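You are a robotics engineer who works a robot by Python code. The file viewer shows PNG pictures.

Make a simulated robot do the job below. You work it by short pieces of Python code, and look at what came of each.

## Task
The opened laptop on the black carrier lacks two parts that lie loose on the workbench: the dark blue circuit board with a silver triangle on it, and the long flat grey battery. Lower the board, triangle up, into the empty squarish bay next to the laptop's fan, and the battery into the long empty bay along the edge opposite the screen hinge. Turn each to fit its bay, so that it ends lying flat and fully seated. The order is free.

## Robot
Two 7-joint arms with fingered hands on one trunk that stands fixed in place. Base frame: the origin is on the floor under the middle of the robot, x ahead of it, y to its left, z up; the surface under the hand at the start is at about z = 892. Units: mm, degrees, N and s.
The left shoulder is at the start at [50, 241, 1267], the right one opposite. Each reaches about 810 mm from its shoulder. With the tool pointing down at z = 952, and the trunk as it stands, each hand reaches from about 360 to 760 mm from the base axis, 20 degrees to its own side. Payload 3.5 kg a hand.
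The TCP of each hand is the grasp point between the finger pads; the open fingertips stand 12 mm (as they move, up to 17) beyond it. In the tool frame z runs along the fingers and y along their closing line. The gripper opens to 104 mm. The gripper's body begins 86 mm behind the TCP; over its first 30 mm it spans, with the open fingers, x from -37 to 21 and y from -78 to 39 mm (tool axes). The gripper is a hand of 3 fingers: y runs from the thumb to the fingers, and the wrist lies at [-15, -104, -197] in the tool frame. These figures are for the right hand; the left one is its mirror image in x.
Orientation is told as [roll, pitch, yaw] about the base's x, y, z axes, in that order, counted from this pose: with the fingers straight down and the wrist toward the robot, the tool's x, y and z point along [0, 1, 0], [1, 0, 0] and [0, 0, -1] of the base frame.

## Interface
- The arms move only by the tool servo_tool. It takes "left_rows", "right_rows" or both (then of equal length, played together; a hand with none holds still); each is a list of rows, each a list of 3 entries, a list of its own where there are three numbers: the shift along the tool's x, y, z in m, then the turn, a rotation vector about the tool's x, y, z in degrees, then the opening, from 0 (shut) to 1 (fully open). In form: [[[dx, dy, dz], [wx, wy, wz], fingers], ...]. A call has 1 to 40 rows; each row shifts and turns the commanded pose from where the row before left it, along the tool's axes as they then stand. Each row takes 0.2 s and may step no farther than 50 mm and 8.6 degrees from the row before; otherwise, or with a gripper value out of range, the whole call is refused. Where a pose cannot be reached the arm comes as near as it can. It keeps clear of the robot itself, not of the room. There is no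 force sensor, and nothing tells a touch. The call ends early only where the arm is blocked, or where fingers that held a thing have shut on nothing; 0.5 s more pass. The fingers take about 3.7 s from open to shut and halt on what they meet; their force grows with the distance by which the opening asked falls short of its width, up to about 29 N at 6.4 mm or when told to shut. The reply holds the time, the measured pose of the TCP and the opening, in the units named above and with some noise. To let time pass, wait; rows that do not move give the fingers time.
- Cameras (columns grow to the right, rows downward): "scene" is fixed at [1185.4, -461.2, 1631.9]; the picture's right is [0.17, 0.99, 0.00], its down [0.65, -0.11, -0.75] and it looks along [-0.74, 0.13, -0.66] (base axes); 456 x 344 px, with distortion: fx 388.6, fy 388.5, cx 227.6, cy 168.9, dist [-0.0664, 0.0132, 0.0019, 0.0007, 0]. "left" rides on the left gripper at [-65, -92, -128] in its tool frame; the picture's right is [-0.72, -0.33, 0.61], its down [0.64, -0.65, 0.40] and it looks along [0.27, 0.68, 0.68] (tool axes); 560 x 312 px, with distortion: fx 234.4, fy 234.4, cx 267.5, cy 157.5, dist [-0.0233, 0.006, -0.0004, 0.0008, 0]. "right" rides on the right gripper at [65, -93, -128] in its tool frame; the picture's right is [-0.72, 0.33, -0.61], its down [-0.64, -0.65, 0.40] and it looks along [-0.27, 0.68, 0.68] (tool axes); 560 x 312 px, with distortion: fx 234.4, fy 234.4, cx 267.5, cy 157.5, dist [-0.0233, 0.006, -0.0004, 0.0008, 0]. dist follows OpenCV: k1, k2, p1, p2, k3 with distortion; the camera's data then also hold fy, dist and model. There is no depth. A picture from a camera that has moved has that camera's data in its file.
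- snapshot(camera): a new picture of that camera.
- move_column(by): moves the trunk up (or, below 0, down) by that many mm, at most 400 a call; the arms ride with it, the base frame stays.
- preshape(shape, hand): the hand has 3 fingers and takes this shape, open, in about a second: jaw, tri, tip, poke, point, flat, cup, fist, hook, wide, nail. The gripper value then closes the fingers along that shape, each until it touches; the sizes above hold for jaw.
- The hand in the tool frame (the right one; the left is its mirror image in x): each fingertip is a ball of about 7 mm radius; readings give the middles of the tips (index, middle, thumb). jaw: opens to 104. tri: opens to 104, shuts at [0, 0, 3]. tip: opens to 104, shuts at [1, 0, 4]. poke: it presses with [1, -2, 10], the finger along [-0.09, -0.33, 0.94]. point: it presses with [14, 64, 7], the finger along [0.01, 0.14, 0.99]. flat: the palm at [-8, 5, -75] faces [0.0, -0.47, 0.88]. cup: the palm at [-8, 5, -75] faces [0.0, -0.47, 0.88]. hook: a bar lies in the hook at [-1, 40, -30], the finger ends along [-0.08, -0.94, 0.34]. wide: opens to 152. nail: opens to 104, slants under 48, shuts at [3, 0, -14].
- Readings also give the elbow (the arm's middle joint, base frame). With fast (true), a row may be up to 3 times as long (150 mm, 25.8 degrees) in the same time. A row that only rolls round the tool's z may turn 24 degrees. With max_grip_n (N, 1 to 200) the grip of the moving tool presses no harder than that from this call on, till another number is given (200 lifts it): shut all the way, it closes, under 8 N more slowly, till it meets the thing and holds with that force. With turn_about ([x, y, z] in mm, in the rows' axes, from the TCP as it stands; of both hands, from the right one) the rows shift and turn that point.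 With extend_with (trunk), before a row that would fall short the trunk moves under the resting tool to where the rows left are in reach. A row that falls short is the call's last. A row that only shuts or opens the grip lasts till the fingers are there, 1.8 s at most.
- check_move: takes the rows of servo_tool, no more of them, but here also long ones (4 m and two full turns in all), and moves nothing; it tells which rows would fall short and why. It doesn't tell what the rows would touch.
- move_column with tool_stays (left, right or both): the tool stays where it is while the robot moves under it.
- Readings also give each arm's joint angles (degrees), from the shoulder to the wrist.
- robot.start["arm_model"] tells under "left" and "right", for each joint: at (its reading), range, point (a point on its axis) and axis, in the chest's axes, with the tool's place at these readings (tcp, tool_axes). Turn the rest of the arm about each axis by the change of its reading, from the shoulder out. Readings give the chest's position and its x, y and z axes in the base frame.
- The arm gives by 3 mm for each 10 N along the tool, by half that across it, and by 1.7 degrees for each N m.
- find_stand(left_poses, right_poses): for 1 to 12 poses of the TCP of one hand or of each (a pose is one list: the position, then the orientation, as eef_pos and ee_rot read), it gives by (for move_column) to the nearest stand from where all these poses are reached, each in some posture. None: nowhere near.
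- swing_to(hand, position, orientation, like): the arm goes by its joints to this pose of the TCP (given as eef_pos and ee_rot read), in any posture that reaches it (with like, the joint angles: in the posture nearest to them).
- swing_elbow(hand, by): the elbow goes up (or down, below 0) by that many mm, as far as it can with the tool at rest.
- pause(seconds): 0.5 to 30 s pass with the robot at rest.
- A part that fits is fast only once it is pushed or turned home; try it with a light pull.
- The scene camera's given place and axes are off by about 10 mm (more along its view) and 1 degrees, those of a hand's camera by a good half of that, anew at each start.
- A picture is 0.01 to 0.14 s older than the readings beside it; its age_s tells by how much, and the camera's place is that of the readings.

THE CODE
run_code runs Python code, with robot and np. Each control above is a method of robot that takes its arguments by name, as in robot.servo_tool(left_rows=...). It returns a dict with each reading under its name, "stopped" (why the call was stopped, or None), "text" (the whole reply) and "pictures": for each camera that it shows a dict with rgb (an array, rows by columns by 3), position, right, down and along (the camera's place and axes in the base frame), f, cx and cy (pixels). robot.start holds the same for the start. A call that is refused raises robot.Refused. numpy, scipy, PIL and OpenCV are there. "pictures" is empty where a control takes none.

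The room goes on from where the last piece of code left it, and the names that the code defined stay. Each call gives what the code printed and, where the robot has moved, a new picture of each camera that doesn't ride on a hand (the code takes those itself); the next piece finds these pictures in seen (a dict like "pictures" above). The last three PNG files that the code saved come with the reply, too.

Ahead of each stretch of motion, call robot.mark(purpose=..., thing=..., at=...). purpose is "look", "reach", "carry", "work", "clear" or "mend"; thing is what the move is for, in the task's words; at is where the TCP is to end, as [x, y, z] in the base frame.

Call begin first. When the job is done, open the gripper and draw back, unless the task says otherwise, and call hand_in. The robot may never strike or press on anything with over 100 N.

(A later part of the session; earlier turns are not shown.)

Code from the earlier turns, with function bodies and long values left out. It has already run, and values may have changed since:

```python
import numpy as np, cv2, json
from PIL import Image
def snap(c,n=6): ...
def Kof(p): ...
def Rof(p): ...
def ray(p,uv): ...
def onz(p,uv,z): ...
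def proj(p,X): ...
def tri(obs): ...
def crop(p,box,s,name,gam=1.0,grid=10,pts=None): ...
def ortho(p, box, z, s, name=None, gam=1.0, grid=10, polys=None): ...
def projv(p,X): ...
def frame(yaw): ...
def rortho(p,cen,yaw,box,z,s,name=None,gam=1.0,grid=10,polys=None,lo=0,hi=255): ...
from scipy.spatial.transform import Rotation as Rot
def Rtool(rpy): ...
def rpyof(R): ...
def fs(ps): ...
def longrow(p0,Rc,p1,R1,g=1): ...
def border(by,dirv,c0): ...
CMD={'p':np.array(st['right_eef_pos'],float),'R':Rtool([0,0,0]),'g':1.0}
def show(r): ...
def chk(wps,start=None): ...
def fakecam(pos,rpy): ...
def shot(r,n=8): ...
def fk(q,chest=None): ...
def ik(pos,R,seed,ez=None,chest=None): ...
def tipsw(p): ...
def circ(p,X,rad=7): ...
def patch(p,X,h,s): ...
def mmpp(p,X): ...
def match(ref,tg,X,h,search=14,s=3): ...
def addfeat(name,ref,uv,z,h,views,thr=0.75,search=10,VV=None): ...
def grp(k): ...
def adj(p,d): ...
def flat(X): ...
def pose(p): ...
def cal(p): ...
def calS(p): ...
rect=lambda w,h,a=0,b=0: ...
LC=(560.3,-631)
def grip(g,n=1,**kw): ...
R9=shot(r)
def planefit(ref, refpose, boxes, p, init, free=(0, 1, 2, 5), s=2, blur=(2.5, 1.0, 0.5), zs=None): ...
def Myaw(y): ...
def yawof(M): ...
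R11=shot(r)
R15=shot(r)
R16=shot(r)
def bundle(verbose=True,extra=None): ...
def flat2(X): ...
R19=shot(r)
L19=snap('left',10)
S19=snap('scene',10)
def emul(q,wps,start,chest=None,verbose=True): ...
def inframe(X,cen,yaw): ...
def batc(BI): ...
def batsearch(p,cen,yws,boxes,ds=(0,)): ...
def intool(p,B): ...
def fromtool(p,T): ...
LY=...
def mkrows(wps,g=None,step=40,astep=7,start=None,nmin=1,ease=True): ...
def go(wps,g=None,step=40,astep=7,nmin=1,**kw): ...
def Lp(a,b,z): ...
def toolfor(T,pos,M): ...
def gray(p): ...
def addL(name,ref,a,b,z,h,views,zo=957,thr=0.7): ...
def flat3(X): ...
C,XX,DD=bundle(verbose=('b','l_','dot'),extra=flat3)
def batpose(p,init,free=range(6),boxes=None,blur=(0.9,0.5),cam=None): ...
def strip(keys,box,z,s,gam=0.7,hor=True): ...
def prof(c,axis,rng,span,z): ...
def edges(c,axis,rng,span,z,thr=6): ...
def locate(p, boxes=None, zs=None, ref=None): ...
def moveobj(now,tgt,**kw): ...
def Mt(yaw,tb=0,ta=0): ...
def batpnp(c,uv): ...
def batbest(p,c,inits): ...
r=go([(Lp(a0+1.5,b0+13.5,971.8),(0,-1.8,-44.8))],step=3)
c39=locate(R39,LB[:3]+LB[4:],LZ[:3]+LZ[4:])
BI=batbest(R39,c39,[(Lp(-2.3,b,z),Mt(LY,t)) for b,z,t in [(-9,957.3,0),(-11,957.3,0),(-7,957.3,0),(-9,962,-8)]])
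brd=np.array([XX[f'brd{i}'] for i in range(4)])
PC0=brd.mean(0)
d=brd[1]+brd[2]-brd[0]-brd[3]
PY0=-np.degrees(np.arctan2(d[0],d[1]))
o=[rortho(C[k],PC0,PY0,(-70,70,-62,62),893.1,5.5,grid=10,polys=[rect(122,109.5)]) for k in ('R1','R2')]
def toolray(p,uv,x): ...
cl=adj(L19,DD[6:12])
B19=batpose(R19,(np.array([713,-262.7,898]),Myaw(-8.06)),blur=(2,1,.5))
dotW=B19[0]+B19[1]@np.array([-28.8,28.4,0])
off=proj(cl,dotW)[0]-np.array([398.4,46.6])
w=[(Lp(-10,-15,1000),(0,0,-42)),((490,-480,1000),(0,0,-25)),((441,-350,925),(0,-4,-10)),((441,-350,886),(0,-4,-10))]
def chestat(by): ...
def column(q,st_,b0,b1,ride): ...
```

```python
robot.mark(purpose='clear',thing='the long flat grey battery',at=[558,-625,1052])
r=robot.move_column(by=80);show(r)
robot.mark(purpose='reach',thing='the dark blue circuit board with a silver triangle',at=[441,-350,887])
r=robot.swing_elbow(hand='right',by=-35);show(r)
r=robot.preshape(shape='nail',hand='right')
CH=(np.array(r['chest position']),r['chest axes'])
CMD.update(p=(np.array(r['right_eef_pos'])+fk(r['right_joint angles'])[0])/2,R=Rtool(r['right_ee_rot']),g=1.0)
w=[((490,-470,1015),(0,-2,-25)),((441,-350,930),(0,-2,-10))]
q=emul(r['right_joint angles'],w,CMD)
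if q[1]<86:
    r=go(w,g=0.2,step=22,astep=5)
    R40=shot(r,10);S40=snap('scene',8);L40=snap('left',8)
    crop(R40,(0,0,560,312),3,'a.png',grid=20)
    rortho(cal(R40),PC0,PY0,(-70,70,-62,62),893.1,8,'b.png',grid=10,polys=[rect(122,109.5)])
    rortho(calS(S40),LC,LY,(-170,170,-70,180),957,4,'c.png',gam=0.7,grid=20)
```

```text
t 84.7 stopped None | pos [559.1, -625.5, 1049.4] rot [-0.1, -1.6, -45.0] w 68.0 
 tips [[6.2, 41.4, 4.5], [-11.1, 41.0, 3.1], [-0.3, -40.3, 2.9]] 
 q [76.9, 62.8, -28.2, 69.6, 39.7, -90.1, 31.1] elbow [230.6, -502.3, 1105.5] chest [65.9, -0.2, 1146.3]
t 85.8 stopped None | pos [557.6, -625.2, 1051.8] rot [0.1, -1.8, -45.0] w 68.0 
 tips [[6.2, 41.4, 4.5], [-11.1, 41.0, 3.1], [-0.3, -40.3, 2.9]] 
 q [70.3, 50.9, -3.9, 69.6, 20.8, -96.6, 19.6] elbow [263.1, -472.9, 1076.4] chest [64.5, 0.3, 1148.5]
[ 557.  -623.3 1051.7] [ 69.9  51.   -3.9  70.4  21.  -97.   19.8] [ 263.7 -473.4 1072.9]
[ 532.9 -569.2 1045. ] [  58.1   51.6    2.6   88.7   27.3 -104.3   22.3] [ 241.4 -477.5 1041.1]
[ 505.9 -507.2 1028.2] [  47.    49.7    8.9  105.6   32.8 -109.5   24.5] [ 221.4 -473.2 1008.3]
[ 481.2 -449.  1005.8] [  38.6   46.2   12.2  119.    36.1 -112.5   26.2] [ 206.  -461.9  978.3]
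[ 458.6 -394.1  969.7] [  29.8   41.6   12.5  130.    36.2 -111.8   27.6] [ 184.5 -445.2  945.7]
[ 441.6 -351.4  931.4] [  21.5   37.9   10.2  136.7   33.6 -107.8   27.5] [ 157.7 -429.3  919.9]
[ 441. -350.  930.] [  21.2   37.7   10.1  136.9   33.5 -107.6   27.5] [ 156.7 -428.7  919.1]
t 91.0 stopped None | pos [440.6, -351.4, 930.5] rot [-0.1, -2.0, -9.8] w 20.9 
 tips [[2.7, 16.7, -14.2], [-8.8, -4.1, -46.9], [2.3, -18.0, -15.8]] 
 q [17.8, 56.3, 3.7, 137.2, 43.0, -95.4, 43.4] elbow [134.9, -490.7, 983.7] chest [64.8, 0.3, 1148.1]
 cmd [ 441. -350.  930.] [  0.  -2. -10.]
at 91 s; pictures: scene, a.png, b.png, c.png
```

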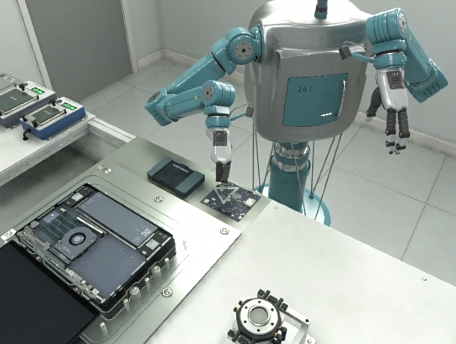

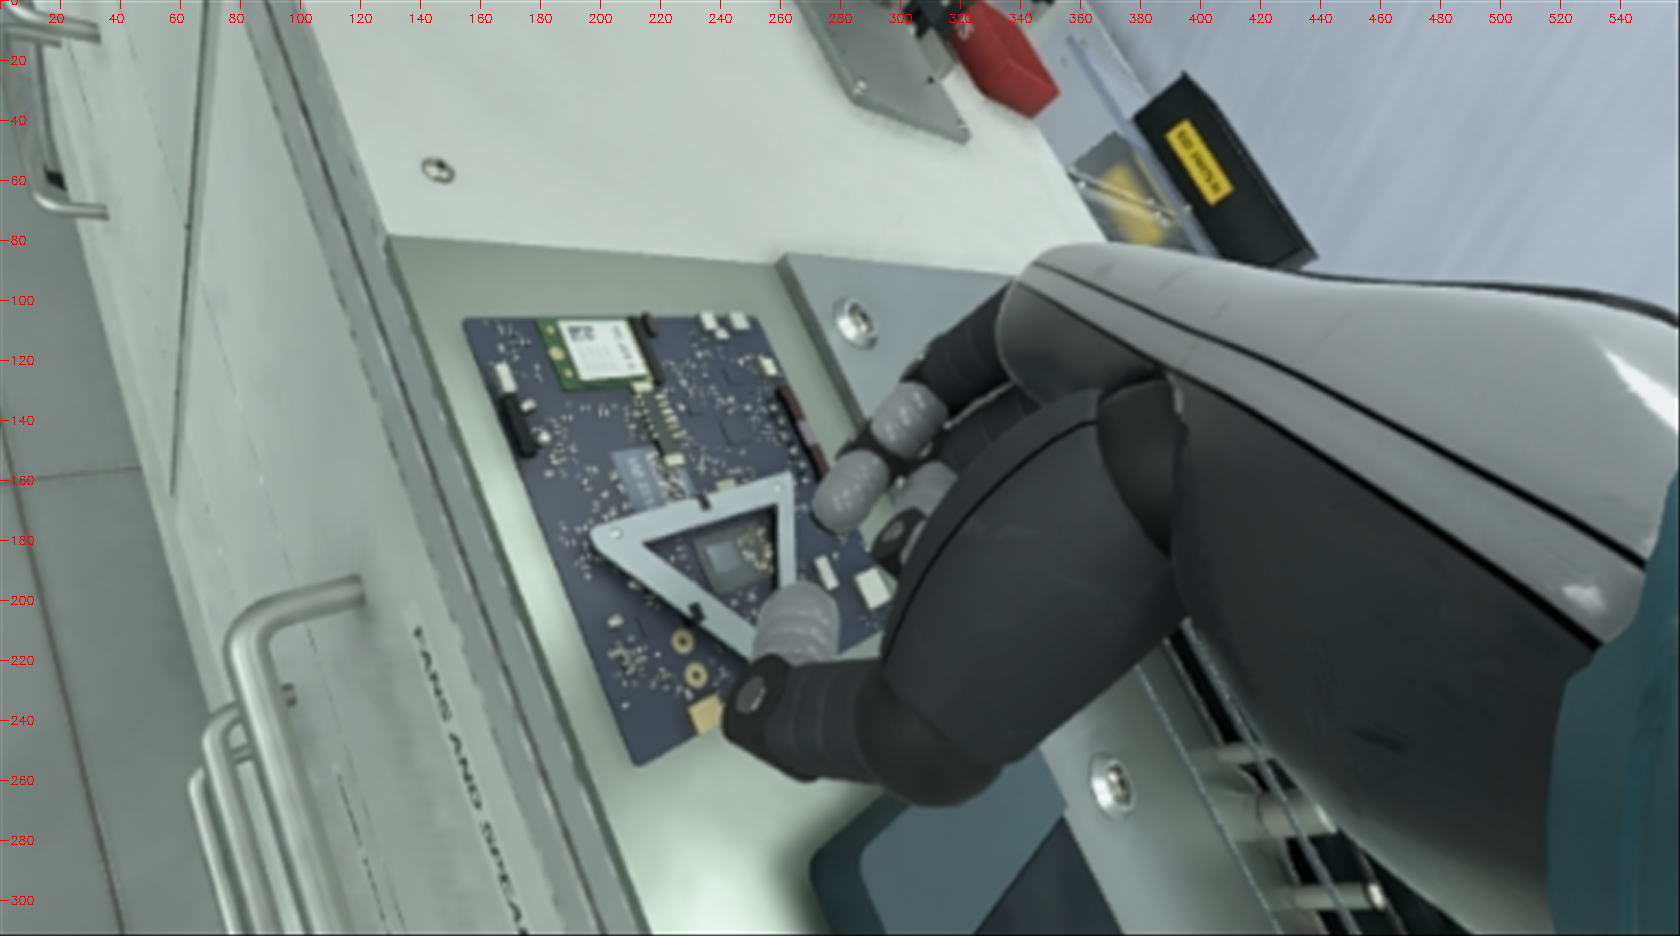

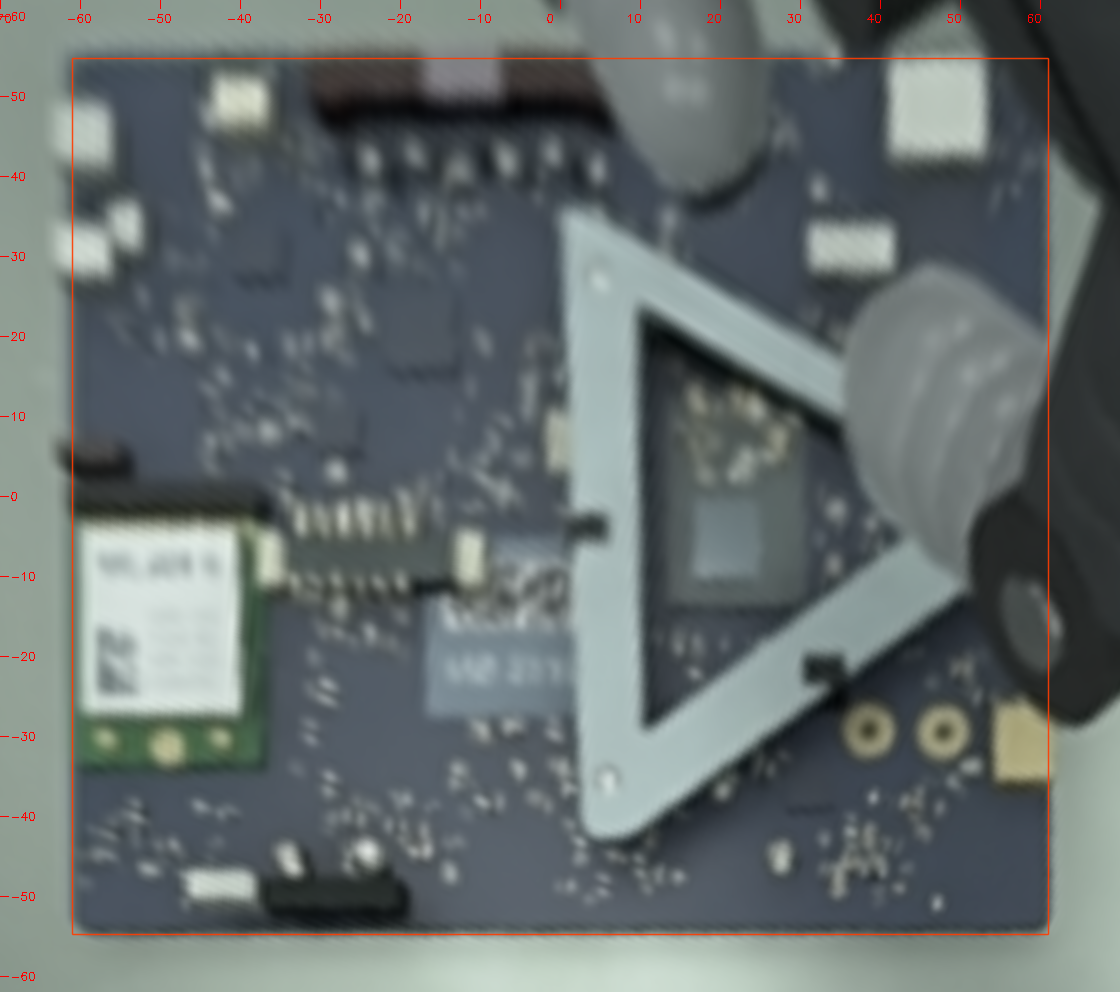

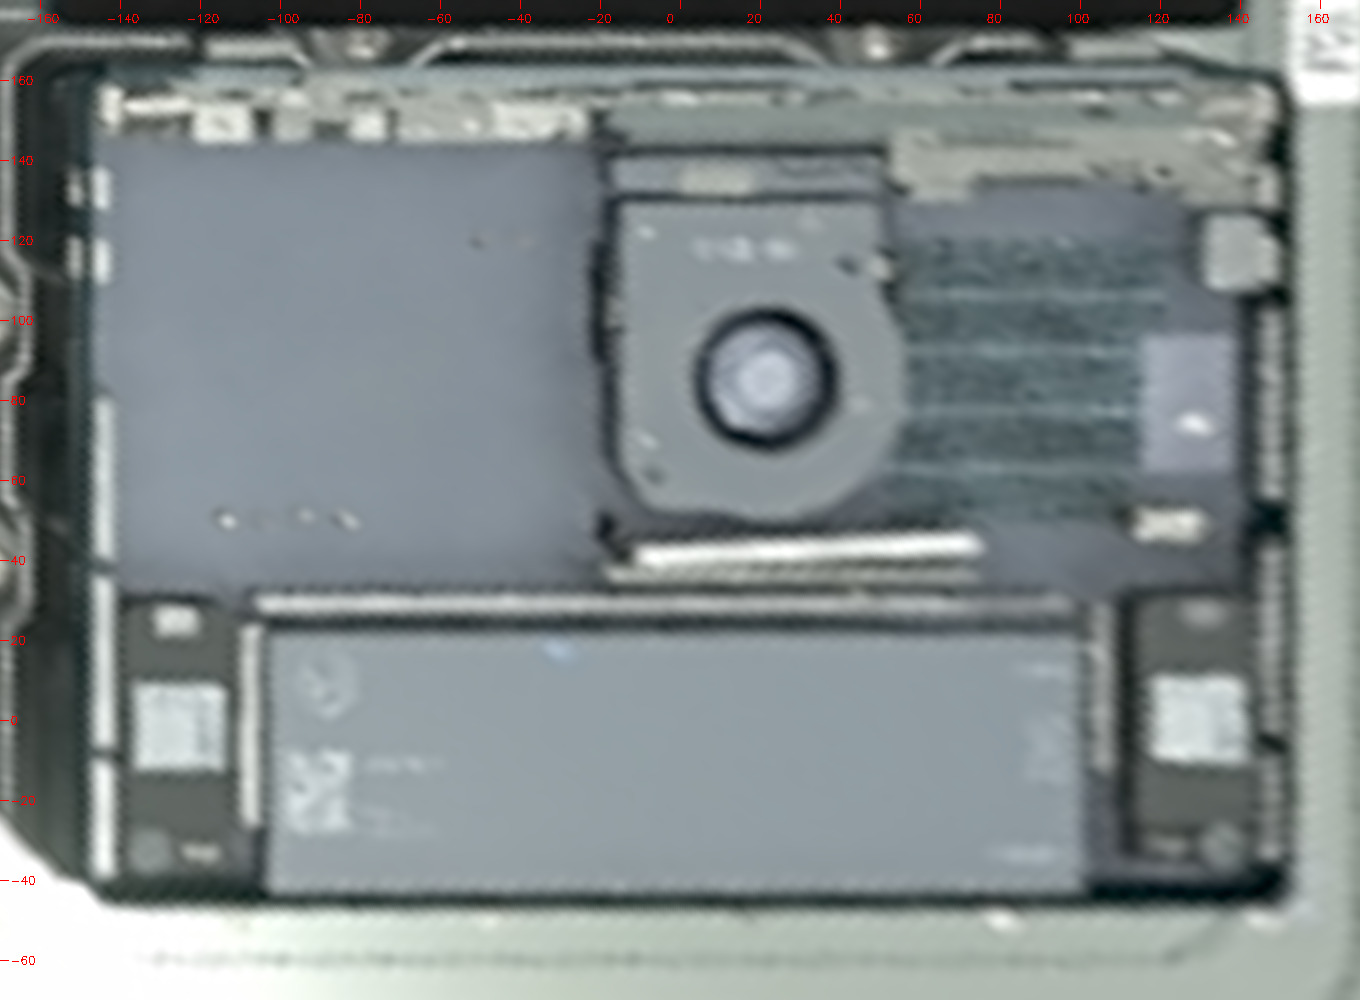

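```python
PB=[(-48,-8,8,36),(-34,-2,-43,-16),(22,50,-52,-40),(-58,-40,-33,-6),(33,53,-35,-26)];PZ=[0.5,0.4,0.5,3.0,1.2]
PREF=cal(R40)
t,M,sc=planefit(C['R1'],(PC0,Myaw(PY0)),PB,PREF,(PC0,Myaw(PY0)),(0,1,2,5),blur=(1.5,0.8),zs=PZ);print(t,yawof(M),sc)
PPOSE=(t,M)
def brdpose(p,init,cam=None,free=range(6),blur=(1.5,0.6),sel=(0,1,2,3)):
    t,M,sc=planefit(PREF,PPOSE,[PB[i] for i in sel],cam or cal(p),init,free,blur=blur,zs=[PZ[i] for i in sel]);tt,R=pose(p)
    print('board',t,'yaw',round(yawof(M),2),'tilt a,b',np.degrees(np.arcsin(M[2,:2])).round(2).tolist(),'bar in tool',(R.T@(t+M@BAR-tt)).round(2).tolist(),sc);return t,M
BAR=np.array([0.809*10.5+0.588*37.2,0.588*10.5-0.809*37.2,0]);print(BAR)
PI=brdpose(R40,PPOSE)
Rg=Rtool((0,-3,yawof(M)+36));pg=t+M@BAR-Rg@np.array([2.6,-0.5,-6]);print(pg,pose(R40)[0],R40['tcp'],CMD['p'])
d=pg-pose(R40)[0]
pc=CMD['p']+d
emul(r['right_joint angles'],[(pc,Rg)],CMD)
r=go([(pc+[0,0,11],Rg)],g=0.16,step=9)
R41=shot(r,6);PI=brdpose(R41,PI,blur=(3,1.5,0.6),free=(0,1,2,5));tt,RR=pose(R41);print('to go',PI[0]+PI[1]@BAR-RR@np.array([2.6,-0.5,-6])-tt)
crop(R41,(130,60,340,260),6,'a.png',grid=10)
```

```text
[ 481.8 -339.6  893. ] -45.1617279957907 [0.81, 0.96, 0.9, 0.98, 0.96]
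[ 30.4 -23.9   0. ]
board [ 481.8 -339.6  893. ] yaw -45.16 tilt a,b [0.0, 0.0] bar in tool [7.57, 0.55, 36.6] [1.0, 1.0, 1.0, 1.0]
[ 443.8 -346.8  887. ] [ 440.4 -351.3  929.5] [ 440.6 -351.4  930.5] [ 441. -350.  930.]
[ 441.2 -349.7  927.2] [ 17.6  56.    3.1 136.9  42.2 -94.8  43.3] [ 133.8 -491.1  982.5]
[ 441.7 -349.1  921.5] [ 16.5  55.7   2.9 136.8  41.2 -93.8  43.1] [ 131. -490.  980.]
[ 442.4 -348.2  913. ] [ 15.   55.1   2.6 136.6  39.7 -92.2  42.8] [ 126.8 -488.4  976.4]
[ 443.1 -347.3  904.5] [ 13.5  54.6   2.2 136.3  38.1 -90.7  42.5] [ 122.7 -486.6  972.9]
[ 443.8 -346.4  896. ] [ 12.2  54.    1.8 136.   36.6 -89.2  42.2] [ 118.8 -484.8  969.5]
[ 444.2 -345.8  890.3] [ 11.3  53.7   1.5 135.7  35.6 -88.1  42.1] [ 116.2 -483.6  967.3]
[ 444.5 -345.5  887.5] [ 10.9  53.5   1.3 135.6  35.1 -87.6  42. ] [ 114.9 -482.9  966.3]
[ 444.5 -345.5  887.5] [ 10.9  53.5   1.3 135.6  35.1 -87.6  42. ] [ 114.9 -482.9  966.3]
t 92.5 stopped None | pos [444.9, -346.2, 897.1] rot [-0.1, -2.9, -9.0] w 16.4 
 tips [[3.3, 16.4, -14.3], [-8.8, -4.1, -46.9], [2.1, -16.6, -15.5]] 
 q [12.3, 54.3, 2.0, 136.0, 37.1, -89.0, 41.8] elbow [120.9, -485.9, 971.0] chest [64.6, 0.2, 1148.1]
 cmd [ 444.5 -345.5  898.5] [-0.  -3.  -9.2]
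board [ 481.9 -340.   894.6] yaw -45.22 tilt a,b [0.0, 0.0] bar in tool [3.24, -2.56, 2.78] [0.8, 0.96, 0.85, 0.99]
to go [-1.5  0.9 -8.9]
at 93 s; pictures: scene, a.png
```

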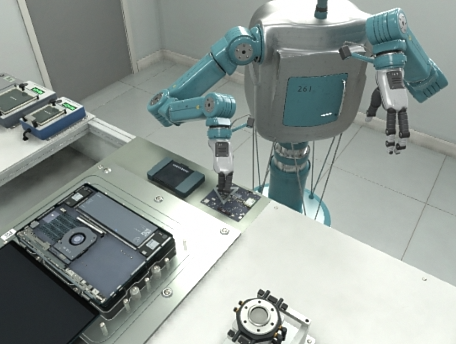

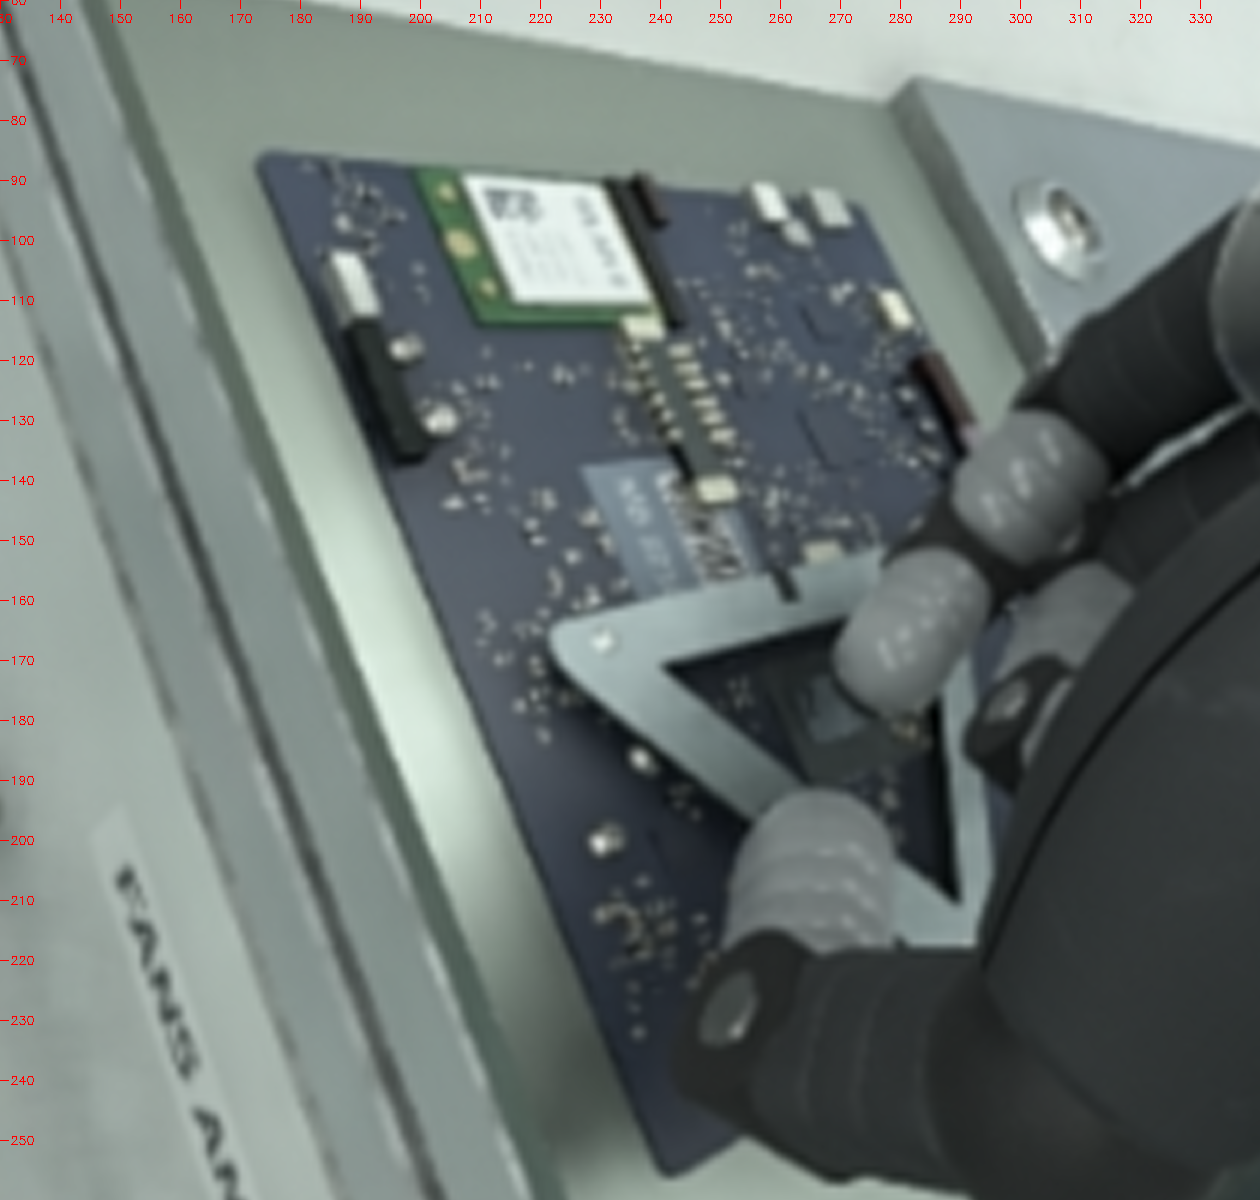

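```python
r=go([(CMD['p']+[-1.5,0.7,-11.5],CMD['R'])],step=4)
R42=shot(r,6);PI=brdpose(R42,PI,blur=(3,1.5,0.6),free=(0,1,2,5))
crop(R42,(130,50,340,250),6,'a.png',grid=10)
```

```text
t 93.6 stopped None | pos [442.1, -345.7, 887.0] rot [0.0, -3.0, -8.9] w 16.7 
 tips [[3.1, 15.5, -12.9], [-8.8, -4.1, -46.9], [2.1, -16.6, -15.5]] 
 q [10.4, 53.6, 1.8, 136.0, 35.3, -87.5, 41.8] elbow [114.4, -484.4, 966.0] chest [64.5, 0.4, 1148.1]
 cmd [ 443.  -344.8  887. ] [ 0.  -3.  -9.2]
board [ 481.4 -338.5  893.6] yaw -45.19 tilt a,b [0.0, 0.0] bar in tool [1.87, -0.68, -6.95] [0.84, 0.94, 0.35, 0.99]
at 94 s; pictures: scene, a.png
```

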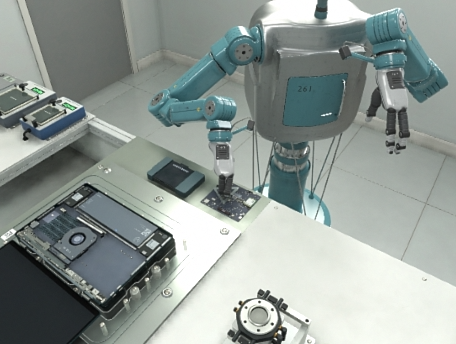

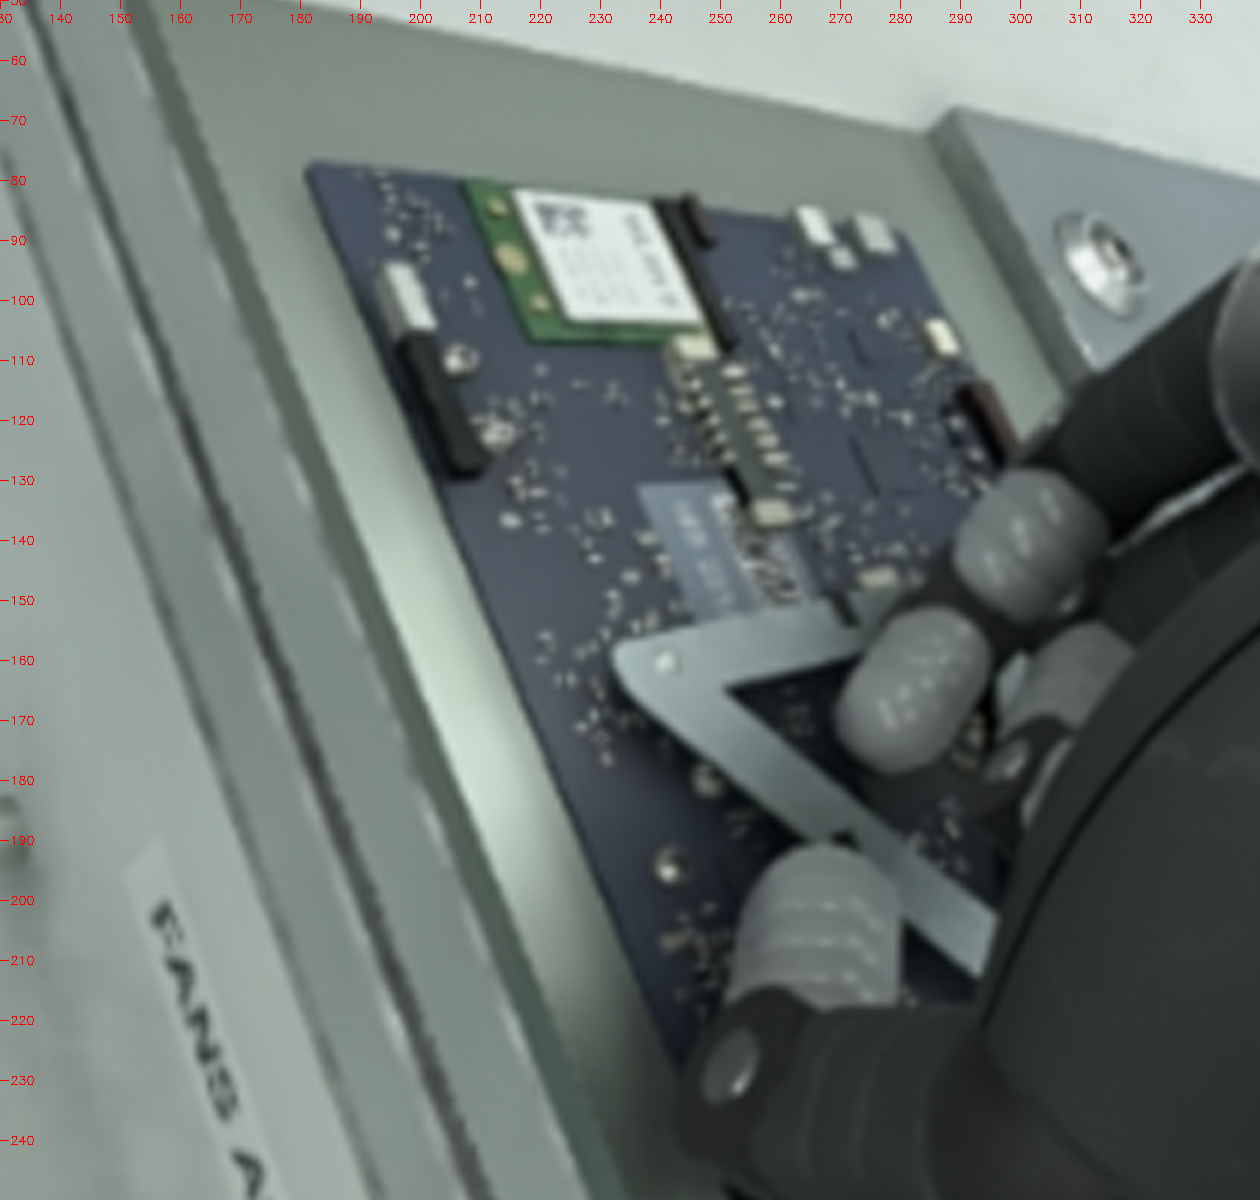

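```python
rows,e=mkrows([(CMD['p']+[0,0,-1.2],CMD['R'])],g=0.0)
r=robot.servo_tool(right_rows=rows+[[[0,0,0],[0,0,0],0.0]]*4,max_grip_n=14);CMD.update(e);show(r)
PB[2]=(28,50,-53,-40)
R43=shot(r,6);PI=brdpose(R43,PI,blur=(2,1.2,0.6),sel=(0,1,3))
crop(R43,(130,50,340,250),6,'a.png',grid=10)
```

```text
t 95.1 stopped None | pos [441.7, -345.2, 886.8] rot [0.0, -3.3, -8.9] w 4.9 
 tips [[3.7, 7.7, -13.9], [-9.1, -3.8, -51.8], [3.2, -13.1, -14.7]] 
 q [10.3, 53.5, 1.8, 136.1, 35.1, -87.4, 41.9] elbow [114.4, -484.4, 966.0] chest [64.4, 0.6, 1148.1]
board [ 481.9 -336.9  892.9] yaw -44.01 tilt a,b [0.05, -0.03] bar in tool [2.31, 0.15, -6.45] [0.82, 0.95, 0.99]
at 95 s; pictures: scene, a.png
```

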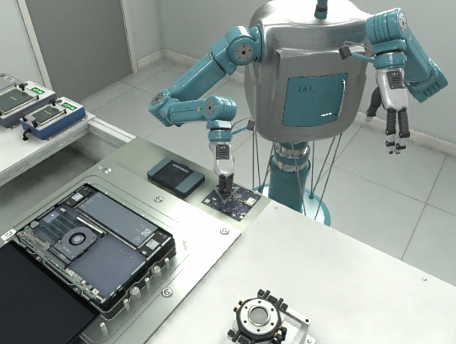

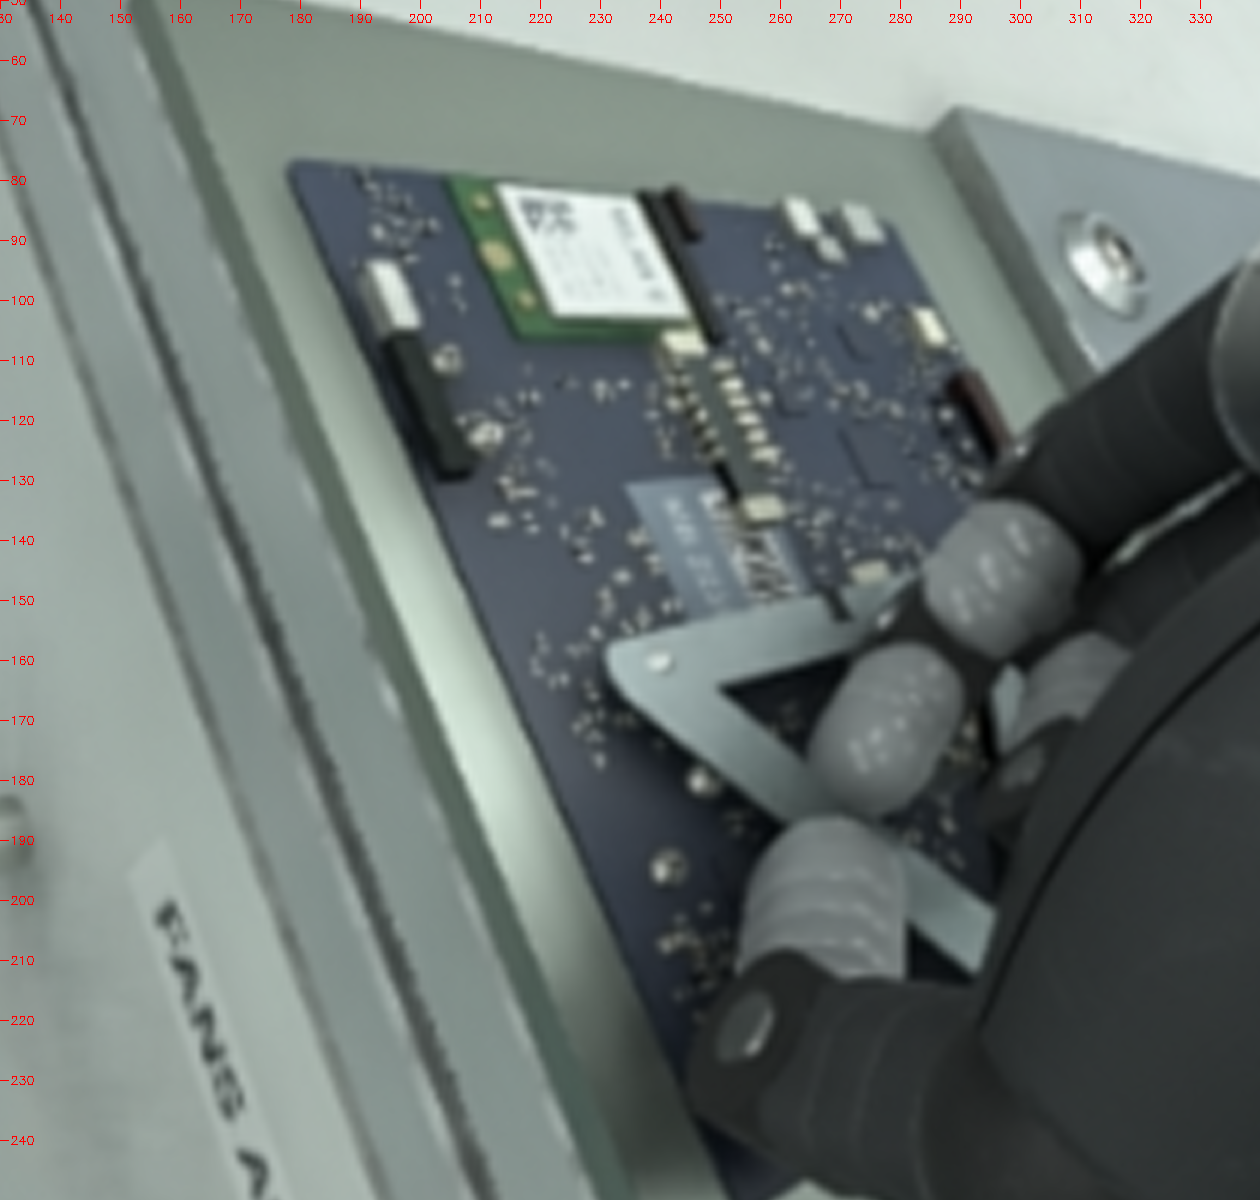

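```python
robot.mark(purpose='carry',thing='the dark blue circuit board with a silver triangle',at=[642,-641,945])
TP=intool(R43,PI)
r=go([(CMD['p']+[0,0,14],CMD['R'])],step=3)
R44=shot(r,6)
def brdbest(p,T,cam=None,tilts=(0,3,6,9),sel=(0,1,3)):
    t0,M0=fromtool(p,T);res=[]
    if cam is not None: t0=t0+cam['position']-cal(p)['position']
    for a in tilts:
        M=M0@Rot.from_rotvec(-a*np.array([0.65,0.76,0]),degrees=True).as_matrix();pv=BAR+[0,0,3]
        res.append(planefit(PREF,PPOSE,[PB[i] for i in sel],cam or cal(p),(t0+M0@pv-M@pv,M),range(6),s=1,blur=(2,1),zs=[PZ[i] for i in sel]))
    b=max(res,key=lambda x:sum(x[2]));return brdpose(p,b[:2],cam=cam,blur=(0.8,),sel=sel)
PI=brdbest(R44,TP)
def brdc(B): return B[0]+np.array([(*q,0) for q in rect(122,109.5)])@B[1].T
print(brdc(PI))
crop(R44,(130,50,340,270),6,'a.png',grid=10,pts=proj(cal(R44),brdc(PI)))
```

```text
t 97.0 stopped None | pos [441.6, -346.1, 899.3] rot [0.0, -3.1, -8.8] w 4.0 
 tips [[3.3, 8.6, -13.3], [-8.4, -3.0, -57.9], [3.2, -13.1, -14.7]] 
 q [12.4, 54.2, 2.1, 136.6, 37.0, -89.5, 42.2] elbow [119.1, -485.3, 968.0] chest [64.8, 0.3, 1148.1]
 cmd [ 443.  -344.8  899.8] [ 0.  -3.  -9.2]
board [ 482.2 -338.5  903.1] yaw -44.34 tilt a,b [2.7, 0.6] bar in tool [2.17, -0.13, -5.59] [0.84, 0.96, 0.99]
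[[ 485.6 -256.7  899.6]
 [ 400.4 -343.8  905.4]
 [ 478.7 -420.3  906.5]
 [ 564.  -333.2  900.8]]
at 97 s; pictures: scene, a.png
```

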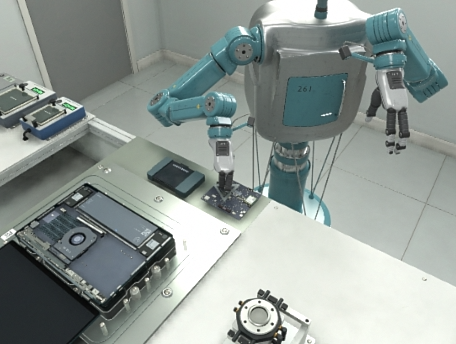

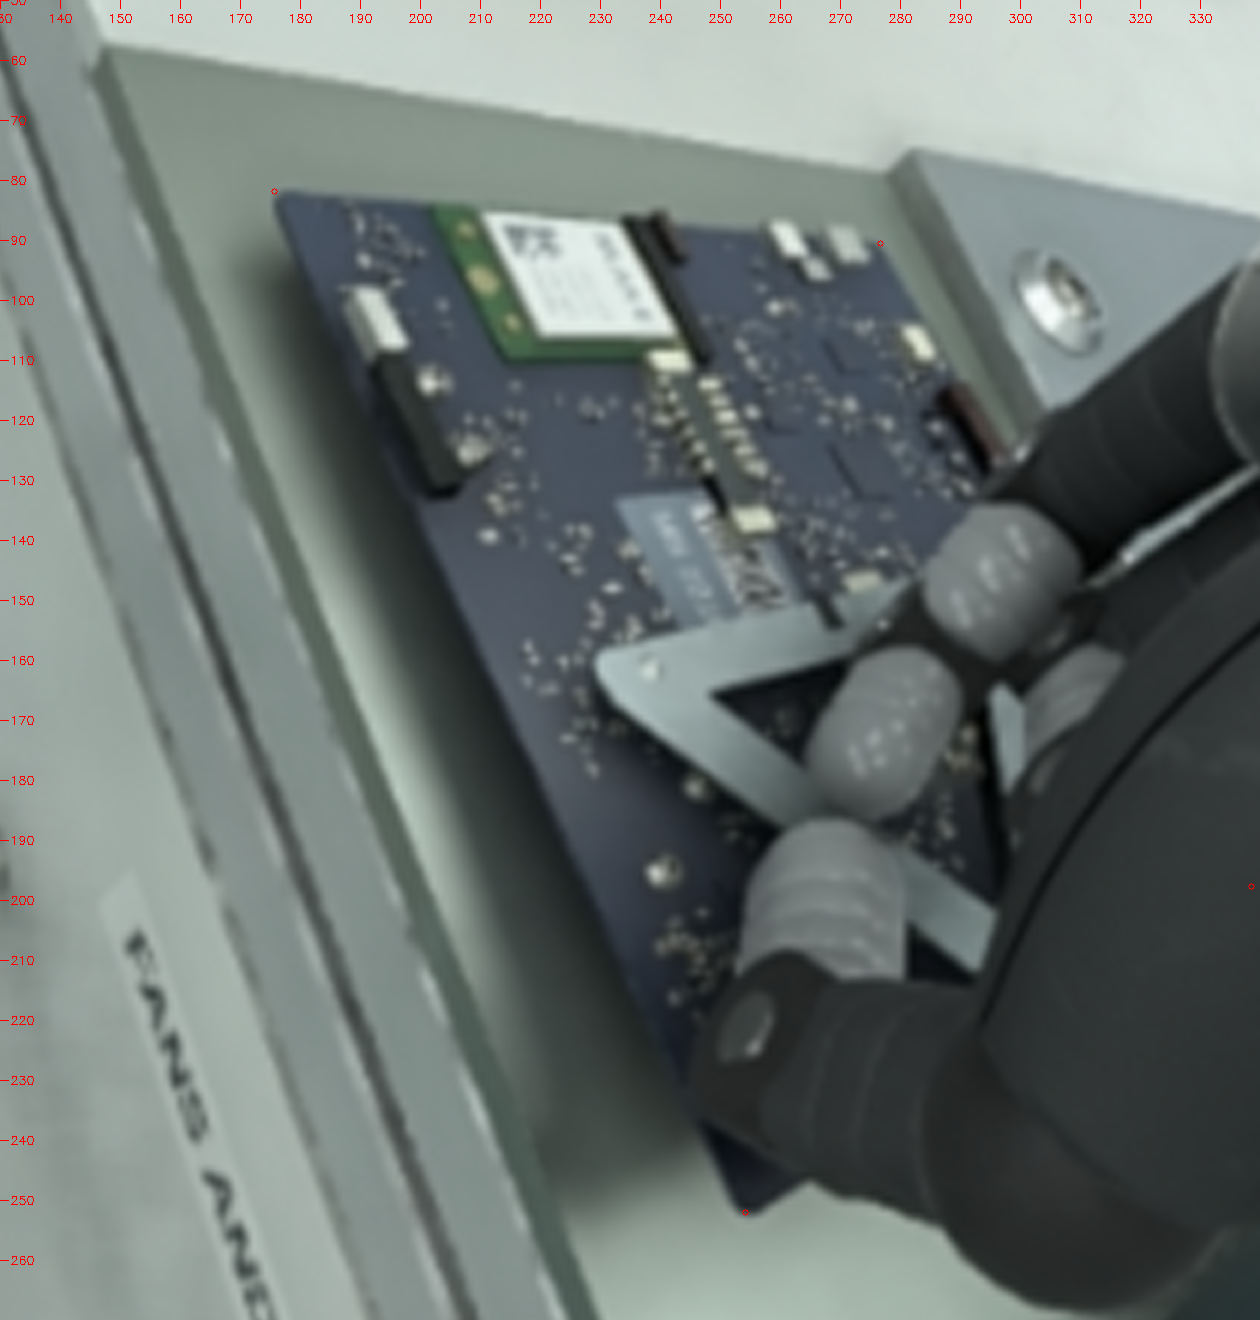

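```python
TP=intool(R44,PI)
r=go([((452,-354,925),(1,-3.5,-9.5))],step=6)
R45=shot(r,6);PI=brdbest(R45,TP,tilts=(0,3));T2=intool(R45,PI);print('turn in grip',Rot.from_matrix(T2[1]@TP[1].T).as_rotvec(degrees=True));TP=T2
pg,Rg=toolfor(TP,Lp(-81,88.7,952),Myaw(LY));print(pg,rpyof(Rg))
w=[((475,-380,958),(1.5,-4,-9.6)),((530,-480,972),Rg),((595,-597,968),Rg)]
CH=(np.array(r['chest position']),r['chest axes'])
q=emul(r['right_joint angles'],w,CMD);chk(w)
s=dict(p=np.array(w[-1][0],float),R=Rg,g=0)
for by in (-250,-280,-310):
    q2,s2=column(q,s,-120,by,False);print(by,'low',q2,fk(q2,chestat(by))[2][3])
    for dz in (15,0):
        q3=emul(q2,[(pg+[0,0,dz],Rg)],s2,chestat(by),False);print('   bay',q3,fk(q3,chestat(by))[0],fk(q3,chestat(by))[2][3])
```

```text
t 99.1 stopped None | pos [451.1, -355.5, 924.8] rot [1.0, -3.5, -9.5] w 3.7 
 tips [[3.3, 8.6, -13.3], [-8.4, -3.0, -57.9], [3.2, -13.1, -14.7]] 
 q [16.1, 55.7, 4.4, 135.2, 41.9, -91.3, 41.7] elbow [129.5, -490.6, 979.5] chest [64.7, 0.3, 1148.1]
 cmd [ 452. -354.  925.] [ 1.  -3.5 -9.5]
board [ 490.1 -347.9  929. ] yaw -44.91 tilt a,b [2.45, 0.52] bar in tool [2.05, 0.12, -5.24] [0.83, 0.96, 0.98]
turn in grip [ 0.3 -0.8 -0. ]
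[ 641.9 -642.6  946.7] [ 3.4 -4.5 -9.6]
[ 453.  -354.9  926.7] [ 16.9  55.8   4.1 134.8  42.1 -91.4  41.6] [ 132.2 -490.7  981. ]
[ 475.8 -381.   958.4] [ 24.   58.    4.9 128.1  47.9 -91.6  37.4] [ 149.6 -497.3  998.2]
[ 504.1 -430.   968.7] [ 27.2  59.6   6.6 116.1  52.1 -86.7  28.3] [ 155.1 -502.  1009.5]
[ 532.6 -484.6  972. ] [ 33.1  60.4   4.9 101.6  55.5 -81.8  17.5] [ 167.6 -503.7 1020.3]
[ 561.3 -536.4  971.5] [ 43.8  59.5  -0.8  85.1  56.5 -78.6   6. ] [ 193.1 -499.7 1032.2]
[ 589.2 -586.6  969. ] [ 57.9  56.2  -6.9  64.8  55.4 -75.7  -7.5] [ 229.5 -489.  1050.6]
[ 595. -597.  968.] [ 61.5  55.3  -8.1  59.6  54.8 -74.9 -10.8] [ 238.7 -485.7 1056.8]
12 every row is in reach
right fingertips at the last pose, as now bent (base frame): [[602.0, -595.0, 981.0], [585.0, -608.0, 1024.0], [581.0, -593.0, 981.0]]
-250 low [ 84.5  61.1  -9.1  66.5  55.3 -93.7  -7.2] [ 282.9 -502.2  976.2]
   bay [111.6  50.6 -20.1  25.9  43.6 -81.7 -27.5] [ 641.9 -642.6  961.7] [ 332.  -467.1 1049. ]
   bay [106.3  51.8 -18.4  30.4  45.5 -81.6 -26. ] [ 641.9 -642.6  946.7] [ 329.  -471.9 1031.1]
-280 low [ 92.6  61.3 -10.4  66.1  54.5 -98.2  -7.5] [ 298.1 -502.7  961.2]
   bay [118.2  51.  -21.4  26.6  42.2 -85.5 -27. ] [ 641.9 -642.6  961.7] [ 340.3 -468.3 1032.8]
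   bay [112.4  52.6 -19.5  31.9  44.5 -85.7 -25.2] [ 641.9 -642.6  946.7] [ 337.6 -474.2 1013.2]
-310 low [ 101.7   61.2  -12.2   64.9   53.  -102.6   -8.3] [ 314.6 -501.7  947.9]
   bay [126.5  50.8 -23.2  24.8  40.2 -88.4 -27.5] [ 641.9 -642.6  961.7] [ 349.1 -466.9 1022.2]
   bay [119.9  52.8 -21.   31.5  42.9 -89.3 -25.3] [ 641.9 -642.6  946.7] [ 347.2 -474.4  999.4]
at 99 s; pictures: scene
```

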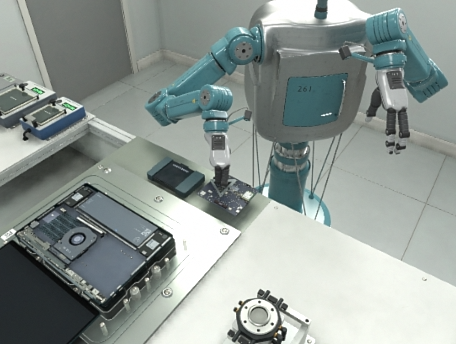

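```python
r=go(w,step=19)
R46=shot(r,6);PI=brdbest(R46,TP,tilts=(0,3,6));T2=intool(R46,PI);print('turn in grip',Rot.from_matrix(T2[1]@TP[1].T).as_rotvec(degrees=True));TP=T2
print(np.c_[inframe(brdc(PI),LC,LY),brdc(PI)[:,2]])
crop(R46,(0,0,560,312),3,'a.png',grid=20,gam=0.8)
rortho(cal(R46),LC,LY,(-170,170,-70,180),957,4,'b.png',gam=0.7,grid=20);
```

```text
t 103.4 stopped None | pos [595.1, -597.8, 967.7] rot [3.3, -4.5, -9.4] w 3.7 
 tips [[3.3, 8.6, -13.3], [-8.4, -3.0, -57.9], [3.2, -13.1, -14.7]] 
 q [61.7, 55.3, -8.3, 59.4, 54.9, -74.8, -11.0] elbow [239.4, -488.8, 1056.9] chest [64.8, 0.2, 1148.1]
 cmd [ 595. -597.  968.] [ 3.4 -4.5 -9.6]
board [ 633.7 -592.3  971.4] yaw -45.01 tilt a,b [1.96, 0.6] bar in tool [2.05, -0.28, -5.42] [0.82, 0.96, 0.99]
turn in grip [ 0.7 -2.   0.3]
[[-140.3  -29.9  968.8]
 [ -18.4  -30.2  973. ]
 [ -18.2   79.3  974.1]
 [-140.1   79.6  969.9]]
at 103 s; pictures: scene, a.png, b.png
```

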